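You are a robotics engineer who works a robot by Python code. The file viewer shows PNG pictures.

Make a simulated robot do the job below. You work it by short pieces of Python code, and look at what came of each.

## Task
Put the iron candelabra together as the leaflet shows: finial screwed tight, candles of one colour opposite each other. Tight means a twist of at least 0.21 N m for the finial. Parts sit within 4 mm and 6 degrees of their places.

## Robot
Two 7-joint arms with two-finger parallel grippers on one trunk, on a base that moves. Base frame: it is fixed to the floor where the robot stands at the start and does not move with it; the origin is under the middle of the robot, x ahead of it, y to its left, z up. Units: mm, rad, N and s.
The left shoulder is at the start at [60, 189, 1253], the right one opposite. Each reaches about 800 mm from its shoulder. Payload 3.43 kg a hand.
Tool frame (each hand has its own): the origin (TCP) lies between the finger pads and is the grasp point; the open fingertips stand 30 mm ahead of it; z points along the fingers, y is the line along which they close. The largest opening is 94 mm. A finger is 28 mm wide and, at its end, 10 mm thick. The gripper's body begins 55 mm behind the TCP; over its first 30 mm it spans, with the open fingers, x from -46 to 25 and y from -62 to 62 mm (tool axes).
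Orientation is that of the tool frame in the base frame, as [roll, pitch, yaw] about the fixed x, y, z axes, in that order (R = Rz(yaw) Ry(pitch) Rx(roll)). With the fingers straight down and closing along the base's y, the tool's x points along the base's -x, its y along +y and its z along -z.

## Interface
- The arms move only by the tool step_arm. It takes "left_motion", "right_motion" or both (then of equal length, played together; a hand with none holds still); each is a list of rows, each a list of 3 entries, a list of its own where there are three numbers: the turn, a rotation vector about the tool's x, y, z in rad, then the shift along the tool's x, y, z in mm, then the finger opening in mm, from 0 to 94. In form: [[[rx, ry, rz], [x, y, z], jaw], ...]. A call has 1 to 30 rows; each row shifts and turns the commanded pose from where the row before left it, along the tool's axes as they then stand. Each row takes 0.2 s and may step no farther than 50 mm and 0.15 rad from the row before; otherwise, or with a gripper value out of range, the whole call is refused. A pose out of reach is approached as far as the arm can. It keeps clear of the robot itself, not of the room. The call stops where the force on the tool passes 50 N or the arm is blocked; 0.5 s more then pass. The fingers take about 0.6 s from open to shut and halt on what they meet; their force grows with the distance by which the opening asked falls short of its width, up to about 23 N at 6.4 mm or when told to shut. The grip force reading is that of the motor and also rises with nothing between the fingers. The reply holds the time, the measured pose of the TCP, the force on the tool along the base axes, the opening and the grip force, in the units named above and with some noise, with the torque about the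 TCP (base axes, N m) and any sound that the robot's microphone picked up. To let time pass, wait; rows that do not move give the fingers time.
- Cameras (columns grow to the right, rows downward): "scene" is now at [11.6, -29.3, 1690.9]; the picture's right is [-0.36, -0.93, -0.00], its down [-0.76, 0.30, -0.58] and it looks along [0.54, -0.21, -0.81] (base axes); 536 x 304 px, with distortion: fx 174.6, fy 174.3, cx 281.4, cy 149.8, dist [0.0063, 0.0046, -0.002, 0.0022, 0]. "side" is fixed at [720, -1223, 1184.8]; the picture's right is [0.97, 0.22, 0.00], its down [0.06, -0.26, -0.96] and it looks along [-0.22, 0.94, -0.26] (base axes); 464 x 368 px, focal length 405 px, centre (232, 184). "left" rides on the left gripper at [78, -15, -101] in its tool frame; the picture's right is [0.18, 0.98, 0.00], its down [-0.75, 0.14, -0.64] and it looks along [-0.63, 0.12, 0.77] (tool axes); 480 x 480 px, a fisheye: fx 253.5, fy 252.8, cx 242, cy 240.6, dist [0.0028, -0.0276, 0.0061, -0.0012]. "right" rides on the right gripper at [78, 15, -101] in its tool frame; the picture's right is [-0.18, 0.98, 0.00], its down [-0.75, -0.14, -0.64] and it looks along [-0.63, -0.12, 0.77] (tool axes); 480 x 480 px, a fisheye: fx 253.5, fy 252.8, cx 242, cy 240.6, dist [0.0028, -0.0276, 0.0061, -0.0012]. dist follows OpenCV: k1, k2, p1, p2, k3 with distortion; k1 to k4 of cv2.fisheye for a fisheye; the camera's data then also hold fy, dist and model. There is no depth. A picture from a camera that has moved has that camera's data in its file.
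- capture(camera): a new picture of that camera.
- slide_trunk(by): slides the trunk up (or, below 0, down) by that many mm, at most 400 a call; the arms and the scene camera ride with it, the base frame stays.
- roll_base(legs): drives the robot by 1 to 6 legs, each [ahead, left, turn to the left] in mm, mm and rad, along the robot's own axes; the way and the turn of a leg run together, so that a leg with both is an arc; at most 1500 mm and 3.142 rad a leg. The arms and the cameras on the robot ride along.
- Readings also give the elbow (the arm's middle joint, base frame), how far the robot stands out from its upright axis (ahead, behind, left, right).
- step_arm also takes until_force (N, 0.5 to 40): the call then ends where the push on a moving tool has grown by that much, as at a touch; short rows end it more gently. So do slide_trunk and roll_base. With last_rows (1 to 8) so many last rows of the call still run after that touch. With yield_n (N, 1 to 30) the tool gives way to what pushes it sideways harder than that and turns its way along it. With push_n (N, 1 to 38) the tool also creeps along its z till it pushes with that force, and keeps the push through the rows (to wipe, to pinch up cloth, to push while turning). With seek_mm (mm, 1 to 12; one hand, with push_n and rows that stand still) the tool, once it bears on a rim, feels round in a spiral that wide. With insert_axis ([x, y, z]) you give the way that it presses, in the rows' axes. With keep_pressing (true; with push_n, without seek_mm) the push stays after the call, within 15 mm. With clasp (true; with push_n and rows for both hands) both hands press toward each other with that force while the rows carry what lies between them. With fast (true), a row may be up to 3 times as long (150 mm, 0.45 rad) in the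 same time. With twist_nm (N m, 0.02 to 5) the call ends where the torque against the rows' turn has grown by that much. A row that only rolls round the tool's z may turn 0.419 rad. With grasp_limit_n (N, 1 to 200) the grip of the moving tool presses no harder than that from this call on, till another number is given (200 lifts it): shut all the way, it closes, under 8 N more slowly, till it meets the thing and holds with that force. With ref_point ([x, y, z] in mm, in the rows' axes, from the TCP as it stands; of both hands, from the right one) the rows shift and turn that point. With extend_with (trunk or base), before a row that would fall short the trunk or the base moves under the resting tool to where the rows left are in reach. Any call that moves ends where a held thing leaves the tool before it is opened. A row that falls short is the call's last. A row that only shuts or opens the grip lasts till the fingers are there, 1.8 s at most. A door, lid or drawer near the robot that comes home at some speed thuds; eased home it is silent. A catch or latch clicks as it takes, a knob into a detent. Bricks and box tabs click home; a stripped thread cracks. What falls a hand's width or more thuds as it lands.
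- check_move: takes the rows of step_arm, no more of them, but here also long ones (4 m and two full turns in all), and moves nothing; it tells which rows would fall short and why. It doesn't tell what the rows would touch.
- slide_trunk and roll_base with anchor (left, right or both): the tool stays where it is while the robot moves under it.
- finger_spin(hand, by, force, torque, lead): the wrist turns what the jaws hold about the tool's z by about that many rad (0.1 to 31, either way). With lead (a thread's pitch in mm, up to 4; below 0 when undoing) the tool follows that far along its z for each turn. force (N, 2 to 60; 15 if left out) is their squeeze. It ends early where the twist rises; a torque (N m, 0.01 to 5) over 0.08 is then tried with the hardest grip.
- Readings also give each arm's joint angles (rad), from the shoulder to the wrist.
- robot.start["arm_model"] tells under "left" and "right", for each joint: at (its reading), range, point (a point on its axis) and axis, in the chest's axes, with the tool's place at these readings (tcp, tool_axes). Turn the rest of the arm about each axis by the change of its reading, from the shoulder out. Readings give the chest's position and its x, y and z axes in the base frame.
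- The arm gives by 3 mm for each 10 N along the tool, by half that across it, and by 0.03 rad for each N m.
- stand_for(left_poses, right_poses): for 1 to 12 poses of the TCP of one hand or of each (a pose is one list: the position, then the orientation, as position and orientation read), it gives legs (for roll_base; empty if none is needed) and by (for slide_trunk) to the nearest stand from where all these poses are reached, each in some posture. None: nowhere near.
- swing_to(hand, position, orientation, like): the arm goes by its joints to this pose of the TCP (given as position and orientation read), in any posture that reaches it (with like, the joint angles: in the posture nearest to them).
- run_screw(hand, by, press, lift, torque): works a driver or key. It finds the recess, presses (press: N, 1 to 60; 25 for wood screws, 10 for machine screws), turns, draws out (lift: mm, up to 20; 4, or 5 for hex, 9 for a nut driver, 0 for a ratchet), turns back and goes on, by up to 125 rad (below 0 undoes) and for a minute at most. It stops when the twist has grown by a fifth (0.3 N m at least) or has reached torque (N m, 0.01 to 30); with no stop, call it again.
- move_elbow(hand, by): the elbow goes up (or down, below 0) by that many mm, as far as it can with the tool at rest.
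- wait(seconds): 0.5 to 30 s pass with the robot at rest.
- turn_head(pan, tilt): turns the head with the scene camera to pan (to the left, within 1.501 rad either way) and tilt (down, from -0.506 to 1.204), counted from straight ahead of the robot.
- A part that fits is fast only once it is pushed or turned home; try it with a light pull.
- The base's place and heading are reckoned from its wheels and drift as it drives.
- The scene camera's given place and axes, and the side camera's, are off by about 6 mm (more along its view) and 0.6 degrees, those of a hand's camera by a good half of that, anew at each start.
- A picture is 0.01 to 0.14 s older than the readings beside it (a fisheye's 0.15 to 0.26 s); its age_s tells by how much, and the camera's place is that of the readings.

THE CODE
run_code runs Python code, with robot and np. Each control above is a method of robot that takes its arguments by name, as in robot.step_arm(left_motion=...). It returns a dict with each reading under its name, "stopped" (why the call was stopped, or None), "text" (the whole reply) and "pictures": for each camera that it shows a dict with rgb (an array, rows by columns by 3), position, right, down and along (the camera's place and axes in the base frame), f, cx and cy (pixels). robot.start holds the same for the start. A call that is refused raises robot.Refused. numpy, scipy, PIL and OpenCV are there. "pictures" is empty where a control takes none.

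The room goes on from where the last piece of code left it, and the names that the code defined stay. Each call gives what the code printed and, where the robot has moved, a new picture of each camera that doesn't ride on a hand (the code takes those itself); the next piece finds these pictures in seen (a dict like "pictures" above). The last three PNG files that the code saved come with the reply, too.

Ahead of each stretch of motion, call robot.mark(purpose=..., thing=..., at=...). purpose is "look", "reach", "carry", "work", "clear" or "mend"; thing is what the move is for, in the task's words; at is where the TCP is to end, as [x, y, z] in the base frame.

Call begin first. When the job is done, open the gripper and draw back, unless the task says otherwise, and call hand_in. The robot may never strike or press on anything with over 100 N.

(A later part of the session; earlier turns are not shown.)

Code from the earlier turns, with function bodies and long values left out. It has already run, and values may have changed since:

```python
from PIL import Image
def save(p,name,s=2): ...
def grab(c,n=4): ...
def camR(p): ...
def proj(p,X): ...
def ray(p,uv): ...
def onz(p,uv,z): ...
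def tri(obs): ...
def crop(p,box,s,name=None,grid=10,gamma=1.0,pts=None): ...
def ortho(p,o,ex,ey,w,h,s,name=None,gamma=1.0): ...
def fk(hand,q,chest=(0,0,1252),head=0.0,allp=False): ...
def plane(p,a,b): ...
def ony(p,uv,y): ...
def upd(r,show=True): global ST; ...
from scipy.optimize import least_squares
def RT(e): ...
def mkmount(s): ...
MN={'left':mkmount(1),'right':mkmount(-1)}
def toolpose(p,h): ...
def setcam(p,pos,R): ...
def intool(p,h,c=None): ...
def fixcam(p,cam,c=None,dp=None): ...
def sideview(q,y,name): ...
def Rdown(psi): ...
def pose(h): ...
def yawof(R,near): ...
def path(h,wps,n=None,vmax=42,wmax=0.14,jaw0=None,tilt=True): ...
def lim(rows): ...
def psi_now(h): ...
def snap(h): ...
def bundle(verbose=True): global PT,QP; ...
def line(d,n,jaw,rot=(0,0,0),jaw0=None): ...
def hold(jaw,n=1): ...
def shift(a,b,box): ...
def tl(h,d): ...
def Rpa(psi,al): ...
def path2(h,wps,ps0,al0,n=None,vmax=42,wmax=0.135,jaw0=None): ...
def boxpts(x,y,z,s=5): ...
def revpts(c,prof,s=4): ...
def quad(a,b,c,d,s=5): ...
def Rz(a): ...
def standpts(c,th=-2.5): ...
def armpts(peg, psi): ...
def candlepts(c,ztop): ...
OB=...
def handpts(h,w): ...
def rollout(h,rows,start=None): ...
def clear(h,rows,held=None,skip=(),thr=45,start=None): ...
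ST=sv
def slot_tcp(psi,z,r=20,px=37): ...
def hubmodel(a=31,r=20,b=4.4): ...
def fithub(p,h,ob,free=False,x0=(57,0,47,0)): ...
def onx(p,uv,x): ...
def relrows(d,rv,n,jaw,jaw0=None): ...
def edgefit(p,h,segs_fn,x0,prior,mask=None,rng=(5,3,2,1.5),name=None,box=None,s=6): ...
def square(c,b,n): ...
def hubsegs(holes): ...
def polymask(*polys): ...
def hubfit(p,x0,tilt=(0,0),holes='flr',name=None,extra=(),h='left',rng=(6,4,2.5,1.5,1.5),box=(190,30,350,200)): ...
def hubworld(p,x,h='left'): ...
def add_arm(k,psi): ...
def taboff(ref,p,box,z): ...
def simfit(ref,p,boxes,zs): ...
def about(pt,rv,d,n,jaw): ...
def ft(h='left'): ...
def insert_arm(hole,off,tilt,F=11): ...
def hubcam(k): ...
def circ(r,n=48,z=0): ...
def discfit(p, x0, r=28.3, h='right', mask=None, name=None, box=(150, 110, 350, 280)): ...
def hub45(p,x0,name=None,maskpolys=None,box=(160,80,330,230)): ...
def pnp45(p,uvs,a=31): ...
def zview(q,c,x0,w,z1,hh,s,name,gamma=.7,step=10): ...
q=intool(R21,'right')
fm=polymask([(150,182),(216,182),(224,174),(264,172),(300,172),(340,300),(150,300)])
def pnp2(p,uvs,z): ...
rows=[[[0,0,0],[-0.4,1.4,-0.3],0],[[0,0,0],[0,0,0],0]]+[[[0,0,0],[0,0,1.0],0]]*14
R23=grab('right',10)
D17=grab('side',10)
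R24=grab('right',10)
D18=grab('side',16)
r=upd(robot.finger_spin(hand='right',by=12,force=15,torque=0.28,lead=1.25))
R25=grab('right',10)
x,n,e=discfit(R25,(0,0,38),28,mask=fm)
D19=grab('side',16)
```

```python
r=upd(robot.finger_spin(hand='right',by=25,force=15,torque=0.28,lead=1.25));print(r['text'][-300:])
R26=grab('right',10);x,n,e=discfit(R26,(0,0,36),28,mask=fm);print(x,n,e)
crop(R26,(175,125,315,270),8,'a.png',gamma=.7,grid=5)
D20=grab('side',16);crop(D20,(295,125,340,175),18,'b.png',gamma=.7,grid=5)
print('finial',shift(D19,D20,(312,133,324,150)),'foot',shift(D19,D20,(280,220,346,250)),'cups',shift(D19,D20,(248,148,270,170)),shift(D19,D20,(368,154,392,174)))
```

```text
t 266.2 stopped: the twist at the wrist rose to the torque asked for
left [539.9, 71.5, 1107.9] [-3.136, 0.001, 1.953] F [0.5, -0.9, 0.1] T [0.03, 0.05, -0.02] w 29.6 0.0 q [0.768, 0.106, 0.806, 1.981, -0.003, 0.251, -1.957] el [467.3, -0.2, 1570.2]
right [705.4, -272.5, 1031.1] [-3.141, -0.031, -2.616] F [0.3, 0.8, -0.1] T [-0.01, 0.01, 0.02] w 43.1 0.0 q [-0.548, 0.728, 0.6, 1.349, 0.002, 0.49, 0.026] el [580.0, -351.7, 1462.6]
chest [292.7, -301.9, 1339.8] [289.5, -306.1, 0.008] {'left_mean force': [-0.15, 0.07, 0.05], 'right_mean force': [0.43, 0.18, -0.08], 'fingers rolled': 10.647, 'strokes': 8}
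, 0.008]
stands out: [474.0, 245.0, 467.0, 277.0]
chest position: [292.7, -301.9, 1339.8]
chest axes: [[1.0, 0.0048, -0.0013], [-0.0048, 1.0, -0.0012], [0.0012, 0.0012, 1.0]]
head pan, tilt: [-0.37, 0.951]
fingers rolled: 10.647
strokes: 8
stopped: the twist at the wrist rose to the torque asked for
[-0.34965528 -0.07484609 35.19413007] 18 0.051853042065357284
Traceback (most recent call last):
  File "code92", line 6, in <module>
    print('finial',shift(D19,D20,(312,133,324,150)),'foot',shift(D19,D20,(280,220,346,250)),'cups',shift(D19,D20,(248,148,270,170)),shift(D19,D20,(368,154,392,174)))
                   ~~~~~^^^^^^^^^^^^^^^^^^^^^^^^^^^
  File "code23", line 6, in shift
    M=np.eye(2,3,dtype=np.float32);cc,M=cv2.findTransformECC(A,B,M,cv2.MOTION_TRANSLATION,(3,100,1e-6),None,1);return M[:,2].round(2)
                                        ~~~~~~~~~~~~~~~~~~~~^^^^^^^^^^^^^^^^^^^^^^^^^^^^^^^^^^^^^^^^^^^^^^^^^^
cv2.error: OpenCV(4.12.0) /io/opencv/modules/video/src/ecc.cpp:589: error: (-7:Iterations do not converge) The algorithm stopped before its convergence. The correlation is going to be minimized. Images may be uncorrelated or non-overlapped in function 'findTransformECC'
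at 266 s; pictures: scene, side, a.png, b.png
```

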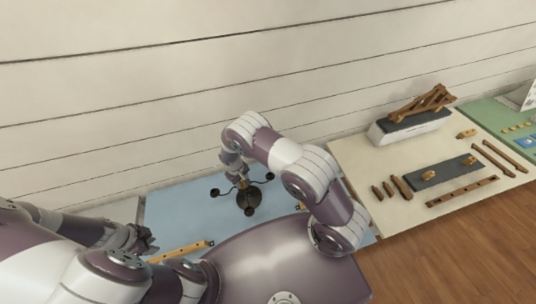

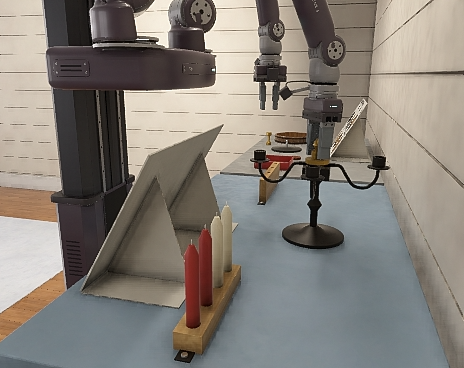

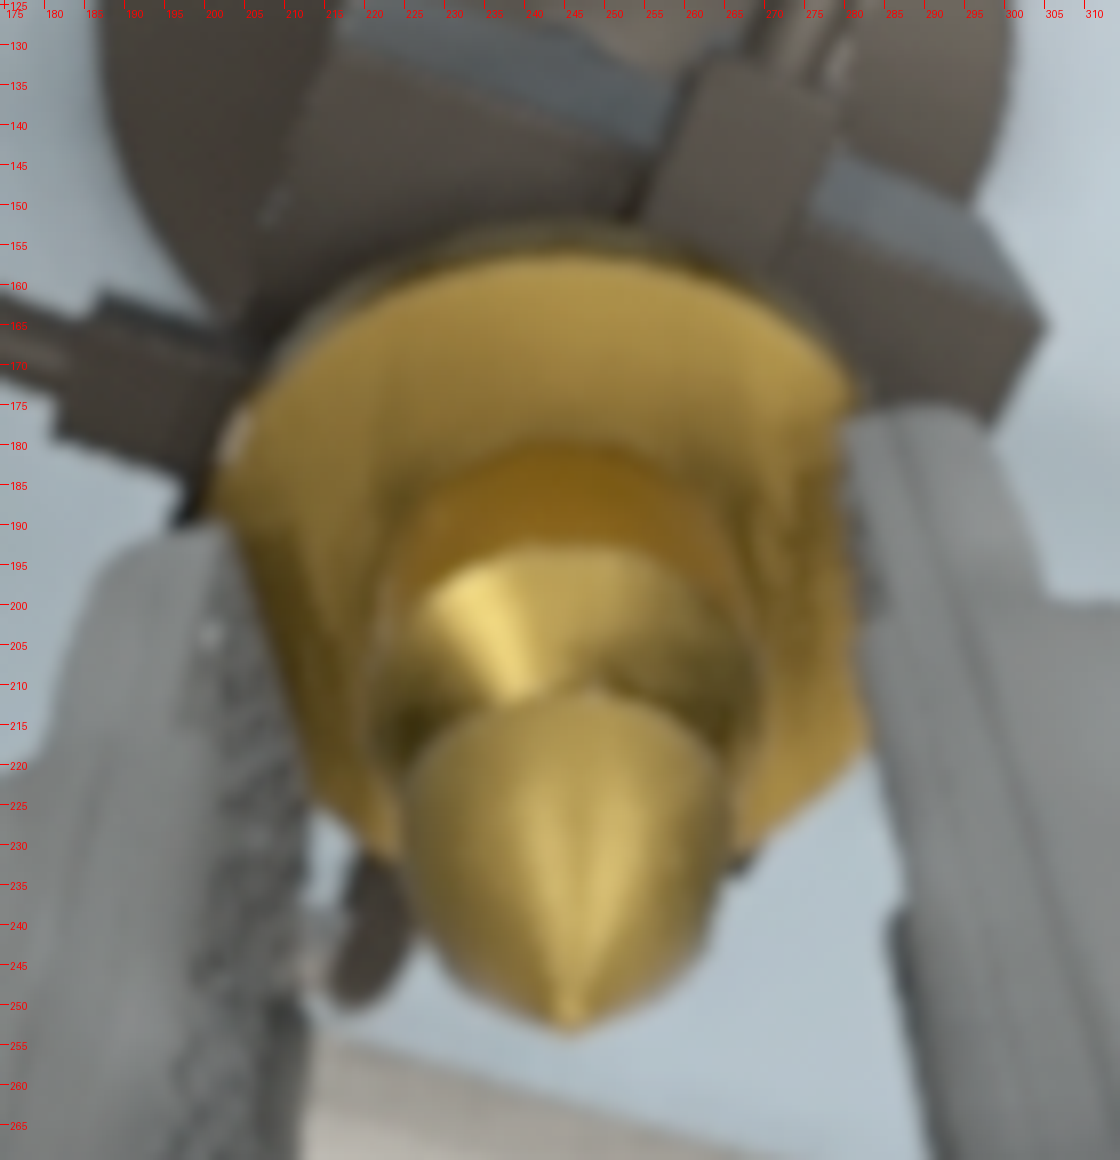

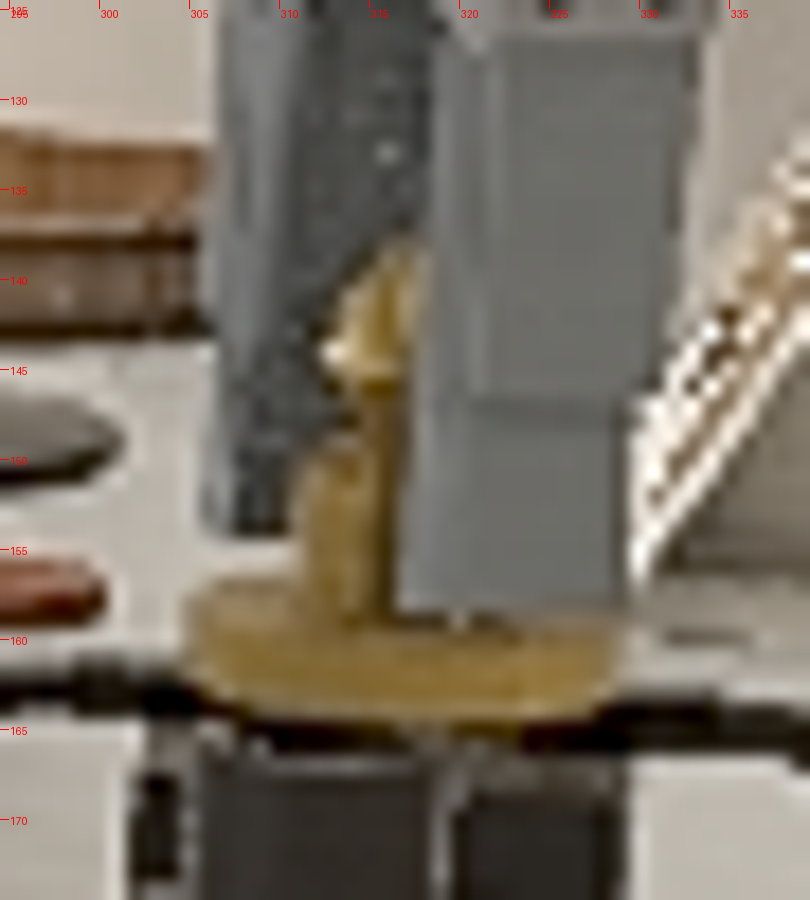

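```python
robot.mark(purpose='clear',thing='finial',at=[705,-272,1104])
r=upd(robot.slide_trunk(by=72))
D21=grab('side',16);crop(D21,(245,125,395,255),8,'a.png',gamma=.65,grid=10)
R27=grab('right',10);crop(R27,(0,0,480,330),3,'b.png',gamma=.6,grid=20)
Dq=fixcam(D21,'side');zview(Dq,PT['c4'],-30,60,975,190,6,'c.png')
```

```text
t 267.6 stopped: None
left [539.2, 70.8, 1181.0] [-3.136, 0.001, 1.953] F [1.0, 0.5, 0.8] T [0.02, 0.01, -0.01] w 29.6 0.2 q [0.768, 0.108, 0.799, 1.986, -0.003, 0.251, -1.958] el [466.9, 0.2, 1641.5]
right [704.3, -272.1, 1103.0] [-3.141, -0.031, -2.616] F [-0.3, -0.5, -1.3] T [0.02, 0.02, 0.01] w 43.1 0.0 q [-0.55, 0.728, 0.6, 1.353, 0.002, 0.49, 0.028] el [580.3, -348.2, 1537.2]
chest [292.2, -301.1, 1411.3] [289.6, -306.1, 0.008] {}
at 268 s; pictures: scene, side, a.png, b.png, c.png
```

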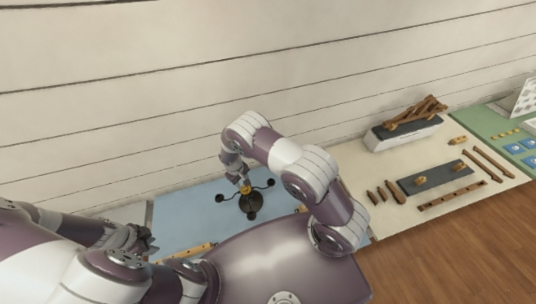

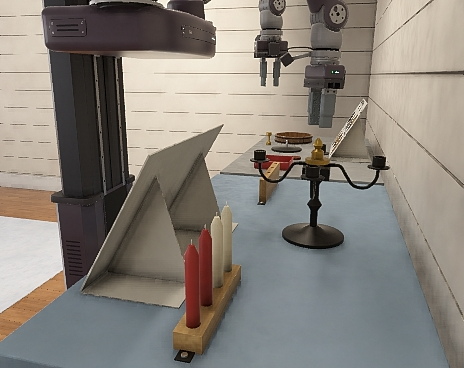

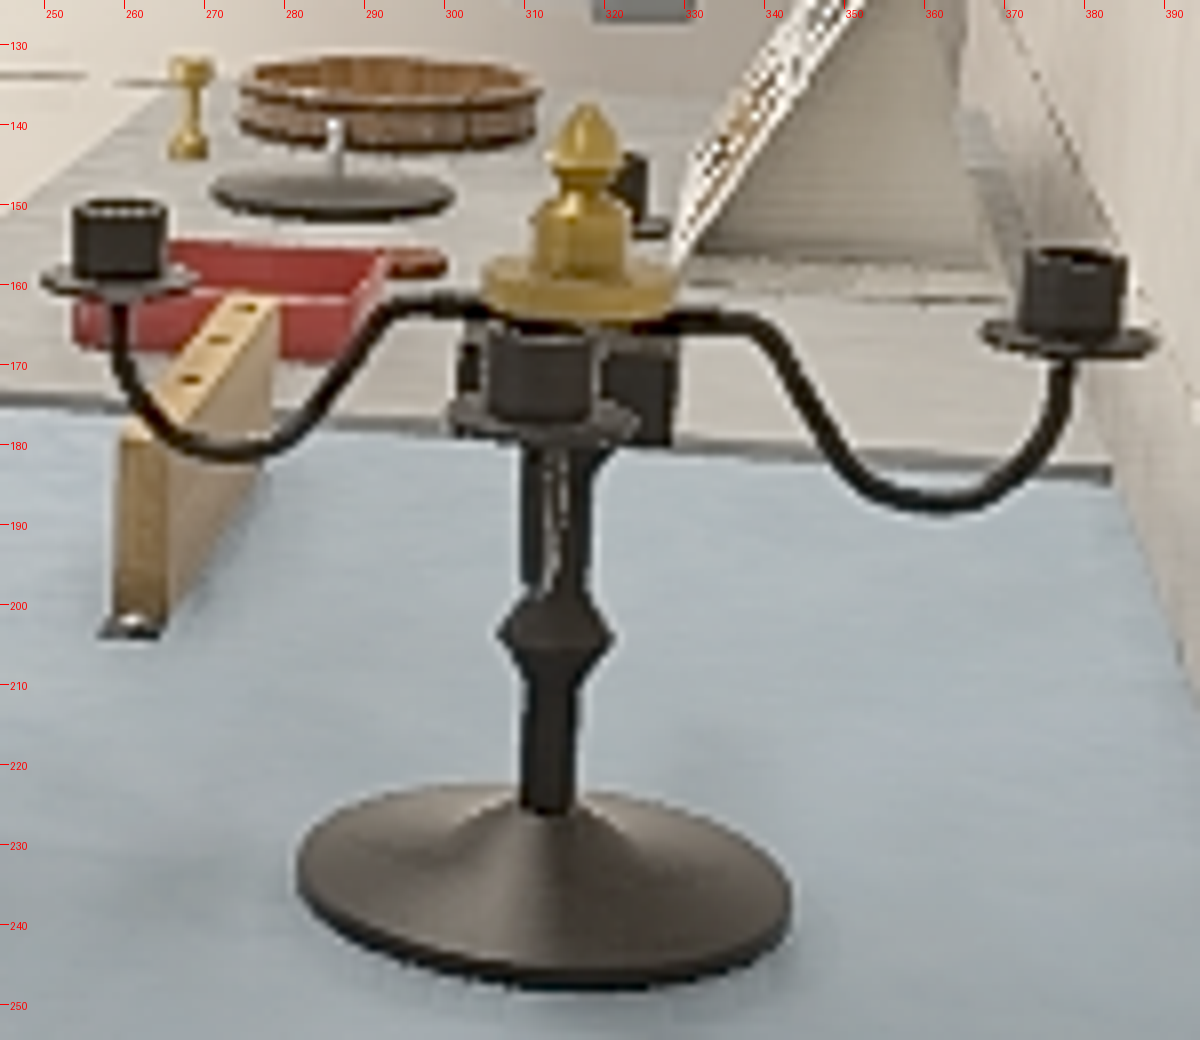

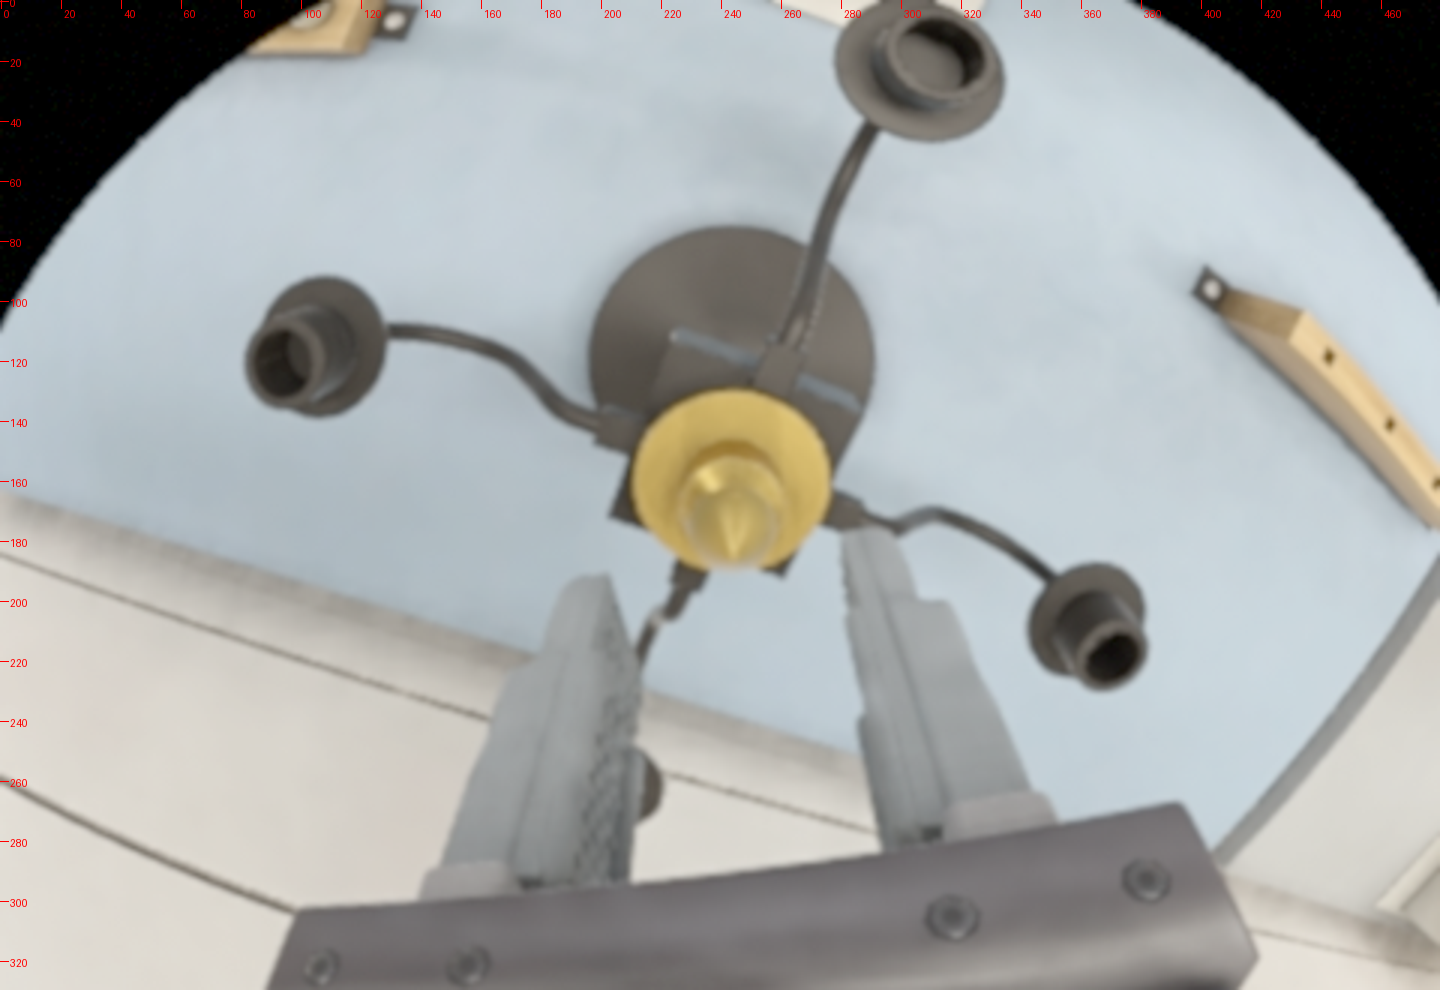

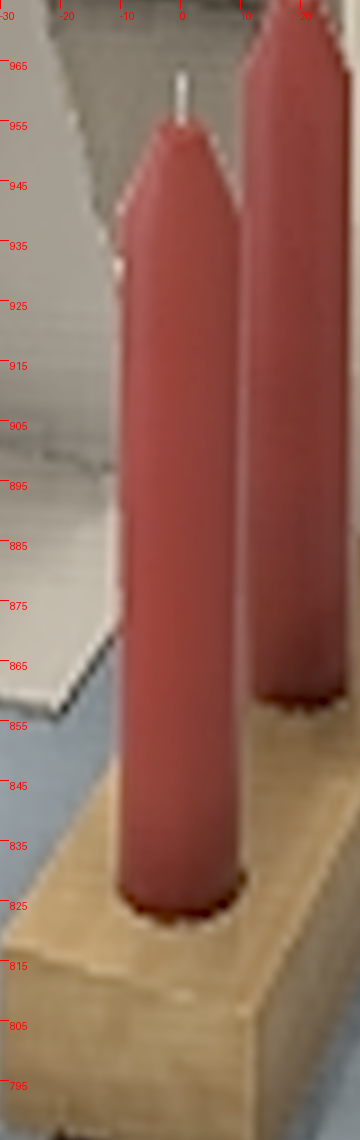

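```python
S30=grab('scene',6);D30=grab('side',8);R30=grab('right',4)
save(S30,'s30.png',3);save(D30,'d30.png',3);save(R30,'r30.png',2)
```

```text
at 268 s; pictures: s30.png, d30.png, r30.png
```

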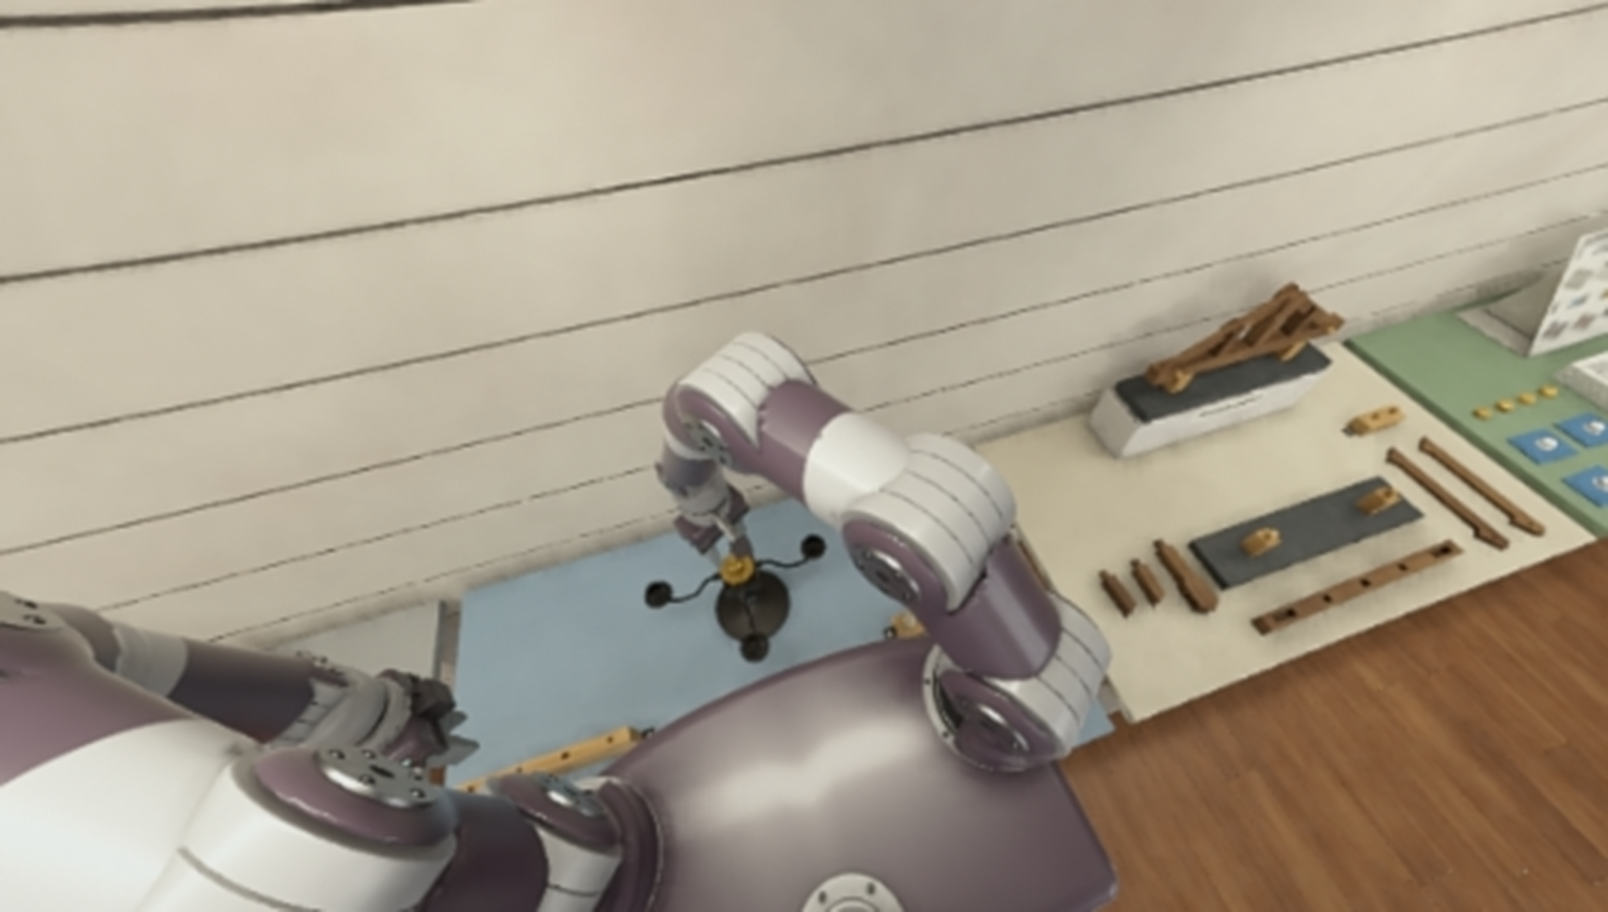

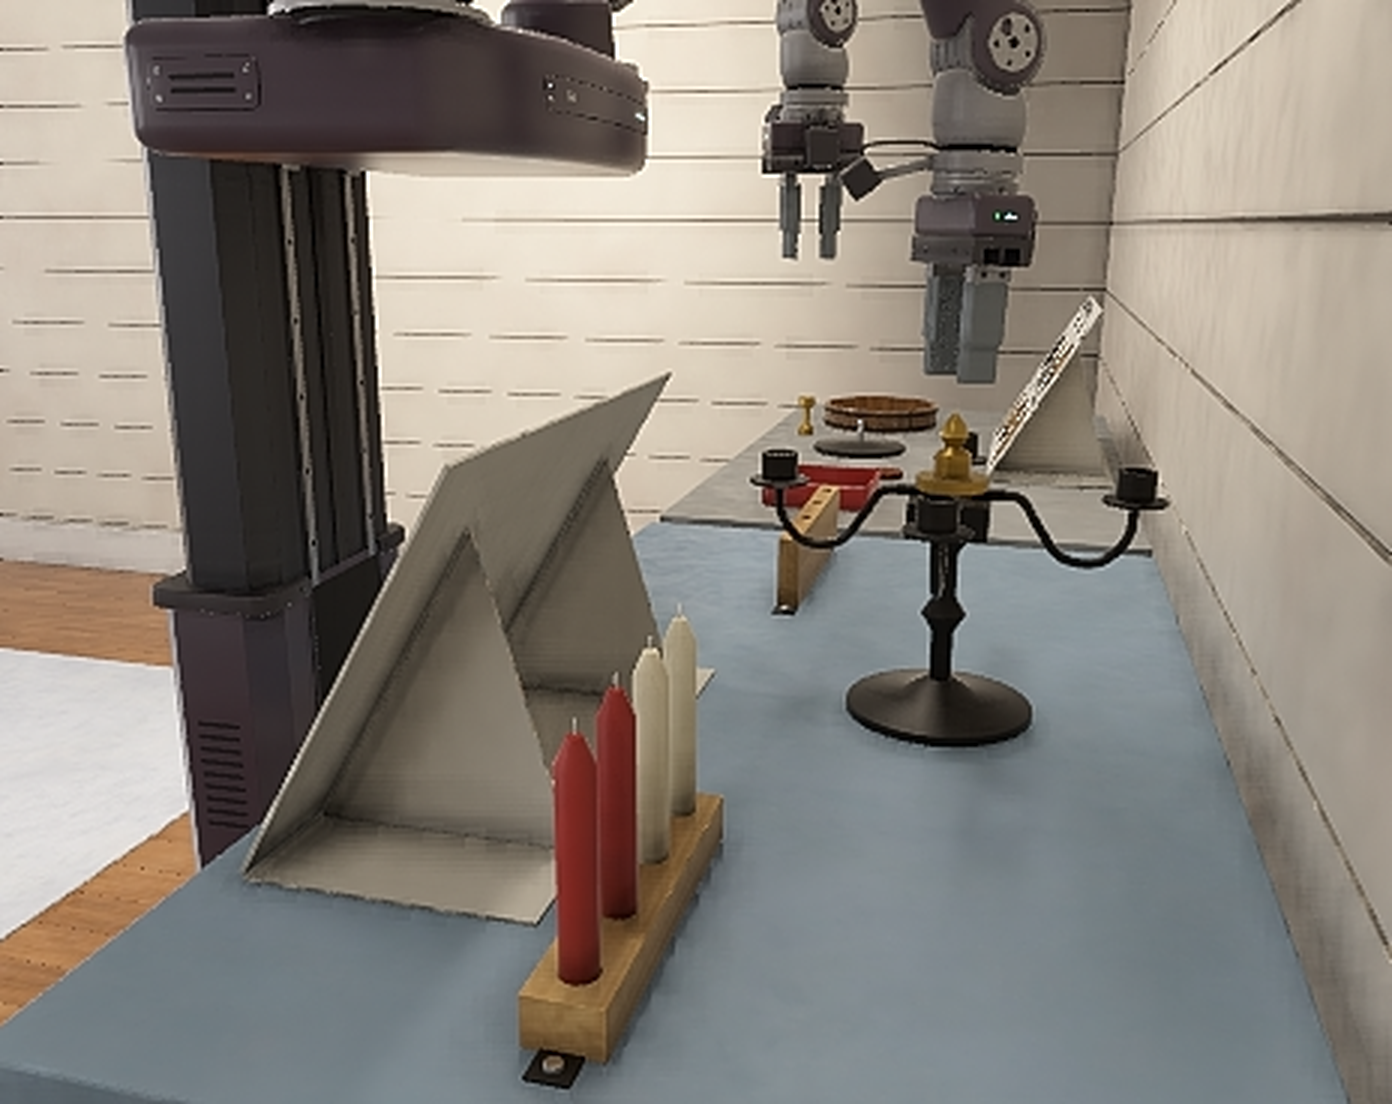

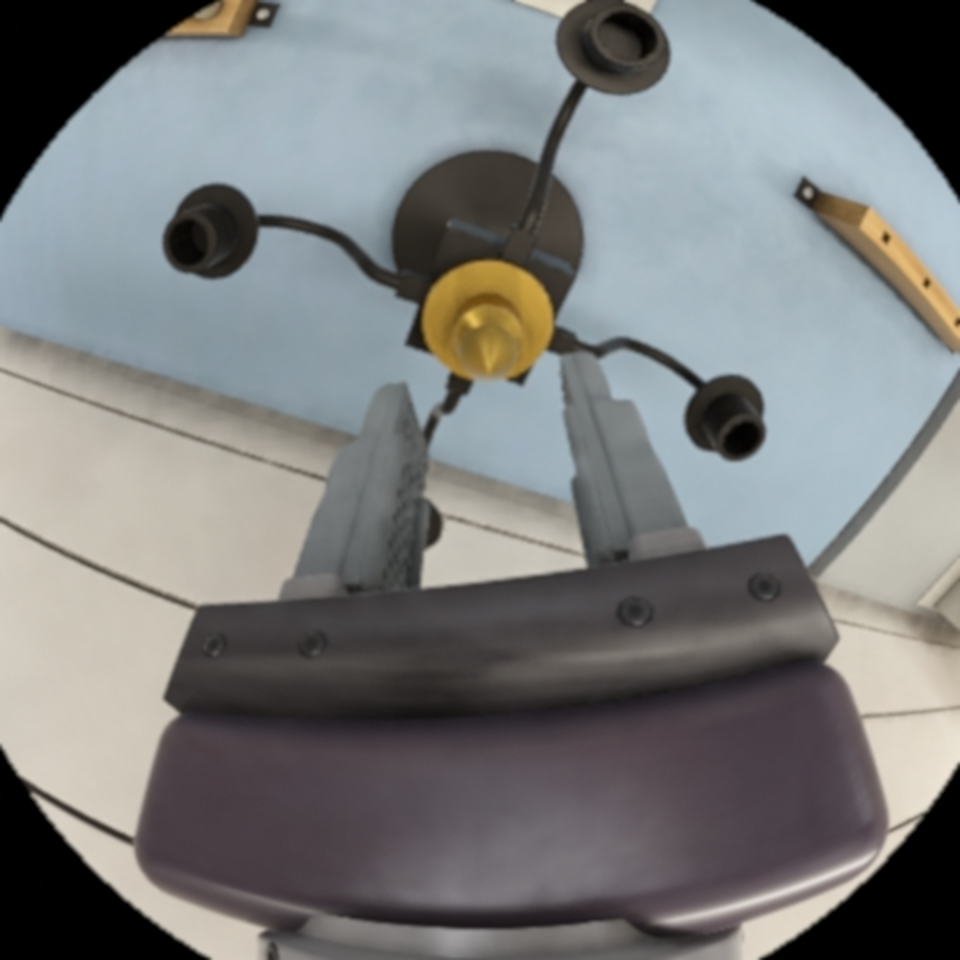

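```python
a=crop(R30,(270,0,345,55),10,gamma=.5);b=crop(R30,(70,85,145,145),10,gamma=.5);c=crop(R30,(330,180,400,240),10,gamma=.5)
im=Image.new('RGB',(1500,1200));im.paste(a,(0,0));im.paste(b,(750,0));im.paste(c,(0,600));im.save('a.png')
crop(D30,(240,130,400,200),9,'b.png',gamma=.55)
```

```text
at 268 s; pictures: a.png, b.png
```

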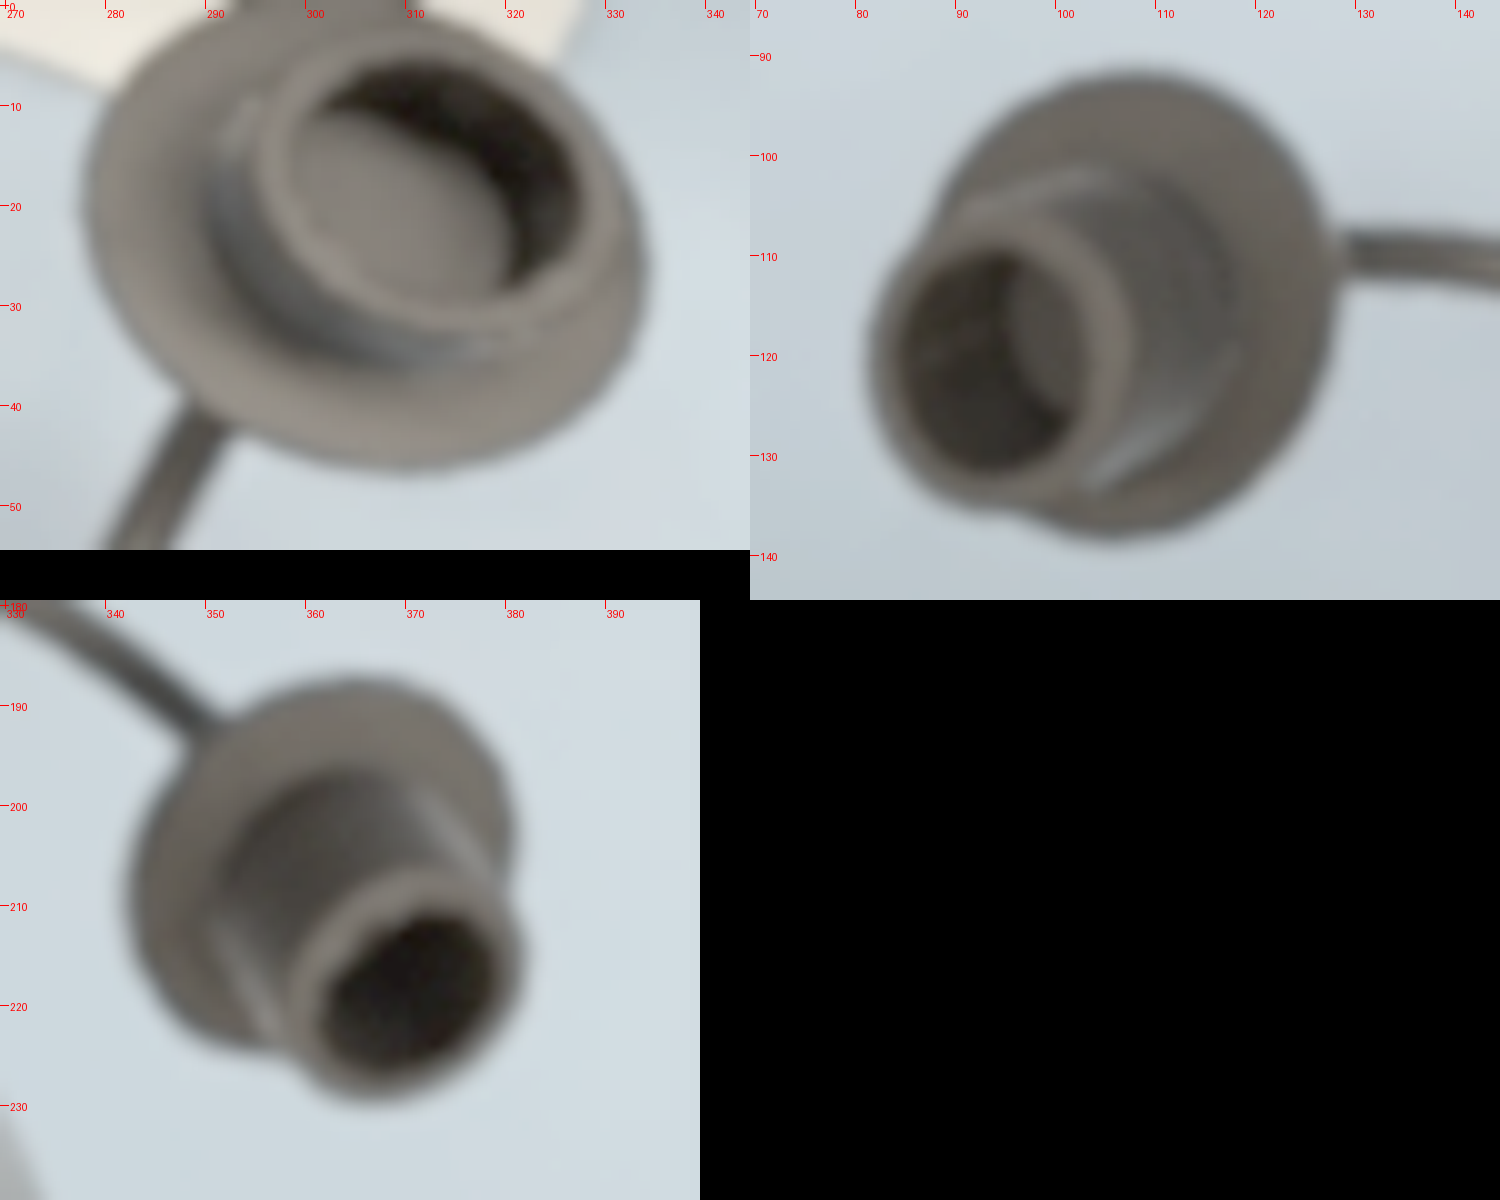

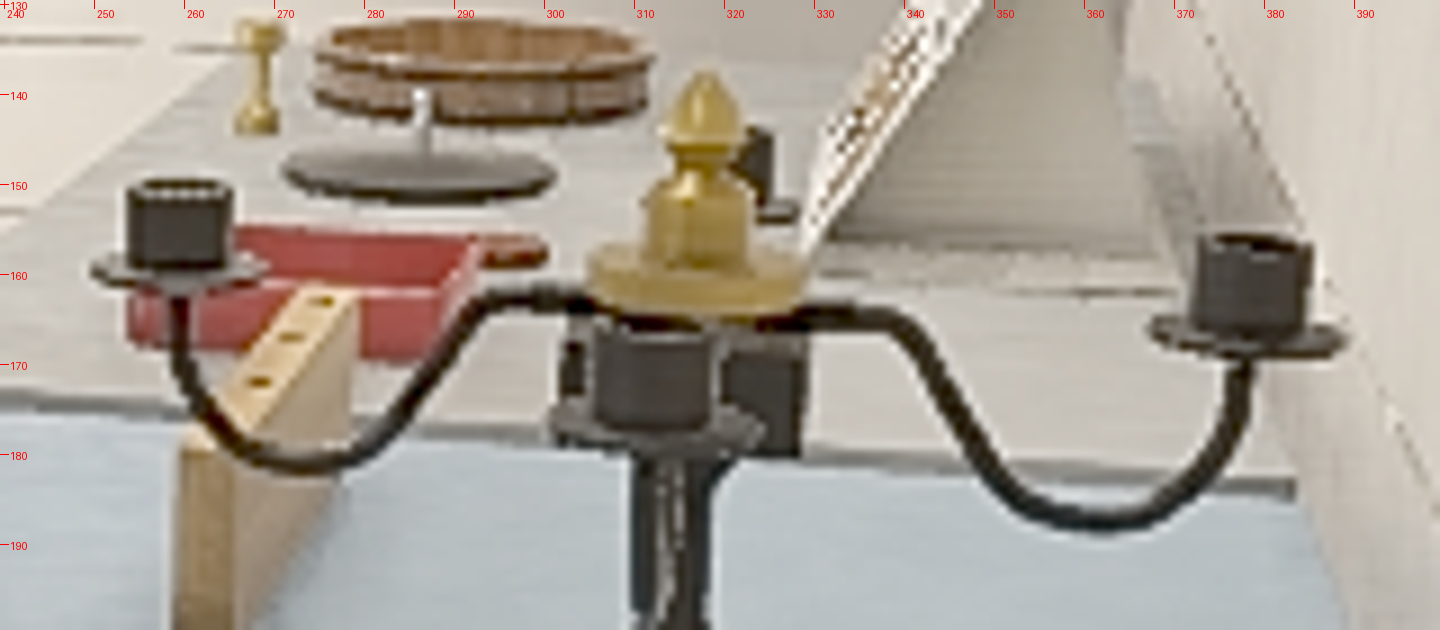

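```python
qr=fixcam(R30,'right');qd=fixcam(D30,'side');qs=fixcam(S30,'scene')
print(qr['tool'][0])
obs={'near':[(qr,(312.7,17.3)),(qd,(259.6,150.4))],'my':[(qr,(93.7,120.6)),(qd,(312.3,165.8))],'py':[(qr,(370,219)),(qd,(319.3,144.2))]}
for k,o in obs.items(): print(k,tri(o))
print('far',ony(qd,(379,156.3),-277.5))
print('finial top',tri([(qr,(244.5,187.5)),(qd,(318,137.5))]))
for k,uv in{'near':(312.7,17.3),'my':(93.7,120.6),'py':(370,219)}.items(): print(k,onz(qr,uv,1006),onz(qr,uv,1009))
# inner bore
for nm,P_ in {'near':[(298.3,15),(302,8),(311,5.2),(321,9),(327.5,18),(326,25),(317,29),(308,27),(301,21.5)],'my':[(84.3,121),(87,113),(94.5,109.3),(101,113.5),(103.3,121),(101,128),(94,131.8),(87,128.5)],'py':[(361.3,221.5),(364,215),(372.5,210.5),(378,213),(379,218),(375,224.5),(368.5,227),(363,225.3)]}.items():
    X=np.array([onz(qr,u,1007) for u in P_])[:,:2]
    s=least_squares(lambda x:np.linalg.norm(X-x[:2],axis=1)-x[2],np.r_[X.mean(0),10]);print(nm,s.x.round(2),s.fun.round(1))
for nm,P_ in {'near':[(277.6,19),(281,9),(283,33),(295,43),(310,47),(325,43),(333,32),(333,20),(326,8)],'my':[(90,102),(98,94),(108,91.3),(120,96),(127,106),(128,118),(122,131),(107,138.5)],'py':[(342,209),(345,198),(356,189),(366,187),(376,191.5),(381,202),(345,219),(352,224)]}.items():
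    X=np.array([onz(qr,u,986) for u in P_])[:,:2]
    s=least_squares(lambda x:np.linalg.norm(X-x[:2],axis=1)-x[2],np.r_[X.mean(0),10]);print('pan',nm,s.x.round(2),s.fun.round(1))
crop(D30,(170,190,250,340),8,'a.png',gamma=.7)
```

```text
[ 706.17430044 -270.60746103 1103.27740559]
near (array([ 570.07796552, -266.82250842, 1006.81465025]), [array([ 0.1, -0.5]), array([0.2, 0. ])])
my (array([ 701.08004524, -408.31164964, 1006.65600623]), [array([ 0.1, -0.8]), array([ 0.3, -0.1])])
py (array([ 709.40687013, -135.28806274, 1007.56648573]), [array([ 0.4, -1.9]), array([ 0.7, -0.3])])
far [ 842.02853579 -277.5        1007.944265  ]
finial top (array([ 707.11660923, -270.27543997, 1044.62934338]), [array([ 0.4, -2.2]), array([ 0.6, -0.3])])
near [ 570.22986428 -266.61167819 1006.        ] [ 571.22392266 -267.07258827 1009.        ]
my [ 702.00034775 -408.66742383 1006.        ] [ 701.00160546 -406.97998643 1009.        ]
py [ 712.12603548 -133.04061376 1006.        ] [ 710.97415967 -135.52155518 1009.        ]
near [ 570.03 -266.47   10.85] [ 0.4 -0.  -0.  -0.3  0.2  0.3 -0.1 -0.3 -0. ]
my [ 701.8  -408.23   10.21] [-0.1 -0.1  0.2 -0.1 -0.1  0.   0.   0. ]
py [ 711.57 -133.43   10.16] [ 0.2 -0.2 -0.   0.   0.1  0.  -0.2  0.1]
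pan near [ 570.45 -266.3    23.52] [ 0.2 -0.3 -0.1 -0.   0.3  0.1 -0.4 -0.2  0.5]
pan my [ 701.1  -406.64   23.25] [-0.1  0.   0.1 -0.1  0.2  0.  -0.2  0.2]
pan py [ 710.26 -136.05   23.48] [-0.4  0.6  0.1 -0.1 -0.6  0.4 -0.3  0.2]
at 268 s; pictures: a.png
```

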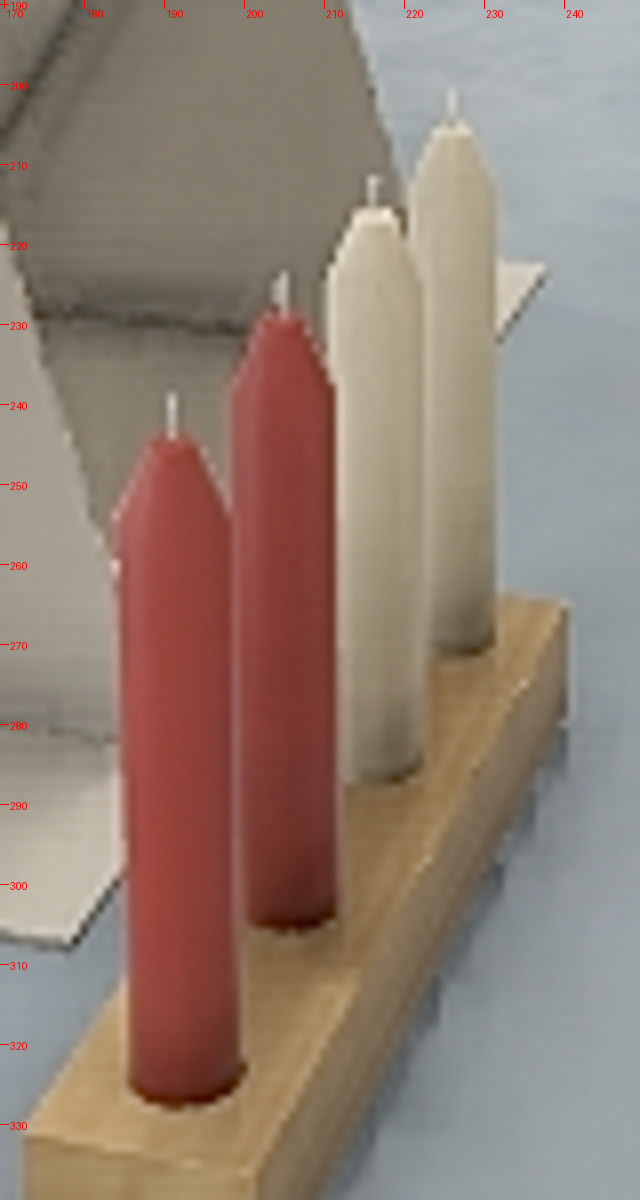

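```python
r=robot.capture(camera='right');print([k for k in r.keys()]);upd(r) if 'right_position' in r else None
print(toolpose(r['pictures']['right'],'right')[0])
print(MN['right'])
```

```text
['stopped', 'text', 'taken', 'pictures']
[ 706.17430044 -270.60746103 1103.27740559]
(array([  78. ,   15.2, -100.8]), array([[-0.18403328,  0.98292001,  0.0000568 ],
       [-0.75444298, -0.14121822, -0.64099391],
       [-0.63003772, -0.11800707,  0.76754596]]))
at 268 s; pictures: none, as the robot has not moved
```

```python
CUP={'near':np.array([569.3,-267.6]),'my':np.array([700.0,-408.5]),'py':np.array([709.2,-136.5]),'far':np.array([840.0,-277.3])}
OB['finial']=revpts((705,-272.3),[(24,985),(24,995),(13,996),(13,1015),(10,1030),(0,1047)])
print(psi_now('right'))
rows=path('right',[((640,-410,1098),160,42),((562,-535,1050),110,40),((554,-547,1005),106,40)])
print(lim(rows));clear('right',rows,thr=50)
print(robot.check_move(right_motion=rows)['text'][:600])
# whole first trip
rows2=path('right',[((554,-547,1005),106,40),((554,-547,951),106,40),((554,-547,1050),106,40),((620,-480,1200),120,40),((840,-277,1190),145,40),((840,-277,1125),145,40)],n=30)
print(robot.check_move(right_motion=rows2)['text'][:900])
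```

```text
210.11424079377664
(16, np.float64(0.134), np.float64(31.2))
clear right {('fing', 'finial'): (26, 2), ('fing', 'c1'): (22, 16), ('body', 'leaflet'): (27, 16), ('fing', 'c2'): (45, 16)}
every row is in reach
right hand would fall short: row 21, 22, 23, 24, 25, 26, 27, 28 (row 21: joint 4 at its end (1 is at the shoulder); short by 31.0 mm and 0.07 rad; another posture of the arm reaches the last pose; with extend_with the robot looks for a place from which the rows are in reach)
at 268 s; pictures: scene, side
```

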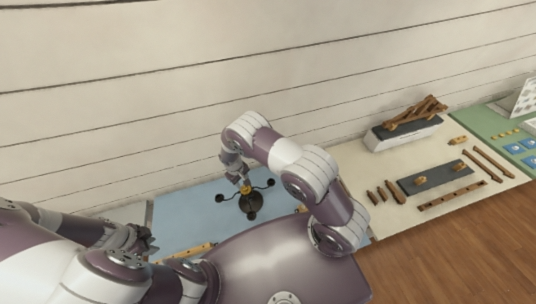

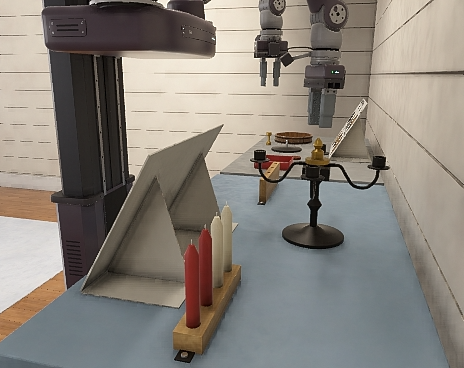

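```python
for i,(p,R,j) in enumerate(rollout('right',rows2)): print(i+1,p.round(0),round(np.hypot(p[0]-353,p[1]+490)))
am=robot.start['arm_model']['right'];print(am)
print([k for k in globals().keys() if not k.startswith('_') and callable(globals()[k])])
```

```text
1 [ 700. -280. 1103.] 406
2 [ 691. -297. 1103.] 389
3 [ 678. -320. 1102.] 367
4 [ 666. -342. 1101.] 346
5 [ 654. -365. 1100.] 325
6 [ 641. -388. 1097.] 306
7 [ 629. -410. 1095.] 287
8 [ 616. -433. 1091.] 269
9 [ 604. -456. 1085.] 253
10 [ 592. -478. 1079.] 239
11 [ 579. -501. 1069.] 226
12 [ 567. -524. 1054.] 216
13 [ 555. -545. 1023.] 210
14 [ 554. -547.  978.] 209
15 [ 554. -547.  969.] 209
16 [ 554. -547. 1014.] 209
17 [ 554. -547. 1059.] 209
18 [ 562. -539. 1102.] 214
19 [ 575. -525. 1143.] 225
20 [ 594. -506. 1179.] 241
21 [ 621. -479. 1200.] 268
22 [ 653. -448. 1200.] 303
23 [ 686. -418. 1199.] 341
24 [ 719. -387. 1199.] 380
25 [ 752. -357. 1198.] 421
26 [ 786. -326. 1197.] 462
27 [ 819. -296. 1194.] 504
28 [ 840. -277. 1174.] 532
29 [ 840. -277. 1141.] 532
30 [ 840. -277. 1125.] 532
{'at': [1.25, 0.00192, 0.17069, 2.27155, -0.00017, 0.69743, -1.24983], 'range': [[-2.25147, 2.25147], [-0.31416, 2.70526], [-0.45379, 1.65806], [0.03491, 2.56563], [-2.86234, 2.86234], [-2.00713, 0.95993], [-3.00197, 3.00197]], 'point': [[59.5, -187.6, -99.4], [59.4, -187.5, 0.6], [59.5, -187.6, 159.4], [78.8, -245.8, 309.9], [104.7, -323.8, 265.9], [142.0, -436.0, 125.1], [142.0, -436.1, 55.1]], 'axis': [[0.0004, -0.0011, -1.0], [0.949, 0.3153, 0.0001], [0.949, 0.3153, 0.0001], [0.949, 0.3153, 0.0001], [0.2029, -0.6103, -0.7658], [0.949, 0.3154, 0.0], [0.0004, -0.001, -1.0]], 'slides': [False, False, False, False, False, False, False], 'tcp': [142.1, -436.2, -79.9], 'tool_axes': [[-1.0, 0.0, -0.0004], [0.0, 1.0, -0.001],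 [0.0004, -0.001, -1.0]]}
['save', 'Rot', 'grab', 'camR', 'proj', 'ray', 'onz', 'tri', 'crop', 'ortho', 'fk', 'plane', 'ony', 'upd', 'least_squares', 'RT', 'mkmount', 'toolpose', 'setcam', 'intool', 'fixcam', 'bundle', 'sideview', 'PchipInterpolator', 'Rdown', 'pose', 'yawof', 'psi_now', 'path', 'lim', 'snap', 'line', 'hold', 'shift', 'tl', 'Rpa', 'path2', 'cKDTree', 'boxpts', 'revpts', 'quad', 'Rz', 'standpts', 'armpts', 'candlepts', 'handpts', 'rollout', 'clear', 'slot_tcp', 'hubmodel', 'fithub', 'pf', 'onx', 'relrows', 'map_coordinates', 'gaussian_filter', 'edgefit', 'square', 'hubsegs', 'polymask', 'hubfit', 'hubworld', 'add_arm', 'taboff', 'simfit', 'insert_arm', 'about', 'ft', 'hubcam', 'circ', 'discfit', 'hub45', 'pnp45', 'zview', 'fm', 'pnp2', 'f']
at 268 s; pictures: none, as the robot has not moved
```

```python
robot.mark(purpose='reach',thing='first white candle',at=[554,-547,948])
r=upd(robot.step_arm(right_motion=rows))
R31=grab('right',4);D31=grab('side',4)
save(R31,'r31.png',2)
```

```text
t 271.5 stopped: None
left [539.5, 70.6, 1180.3] [-3.136, -0.001, 1.953] F [0.4, 0.2, 0.4] T [0.01, -0.01, 0.0] w 29.6 0.0 q [0.768, 0.124, 0.791, 1.988, -0.003, 0.243, -1.958] el [470.7, 2.4, 1641.5]
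right [554.6, -547.0, 1004.0] [3.136, -0.004, 1.852] F [-0.4, 0.5, 0.5] T [0.01, -0.04, -0.01] w 40.6 0.0 q [0.286, 0.667, 1.068, 1.679, -0.028, -0.278, 1.035] el [590.3, -559.1, 1477.1]
chest [291.3, -302.7, 1414.2] [289.5, -306.1, 0.008] {"right joints allow a turn about the tool's z of": [1.92, -4.014]}
at 272 s; pictures: scene, side, r31.png
```

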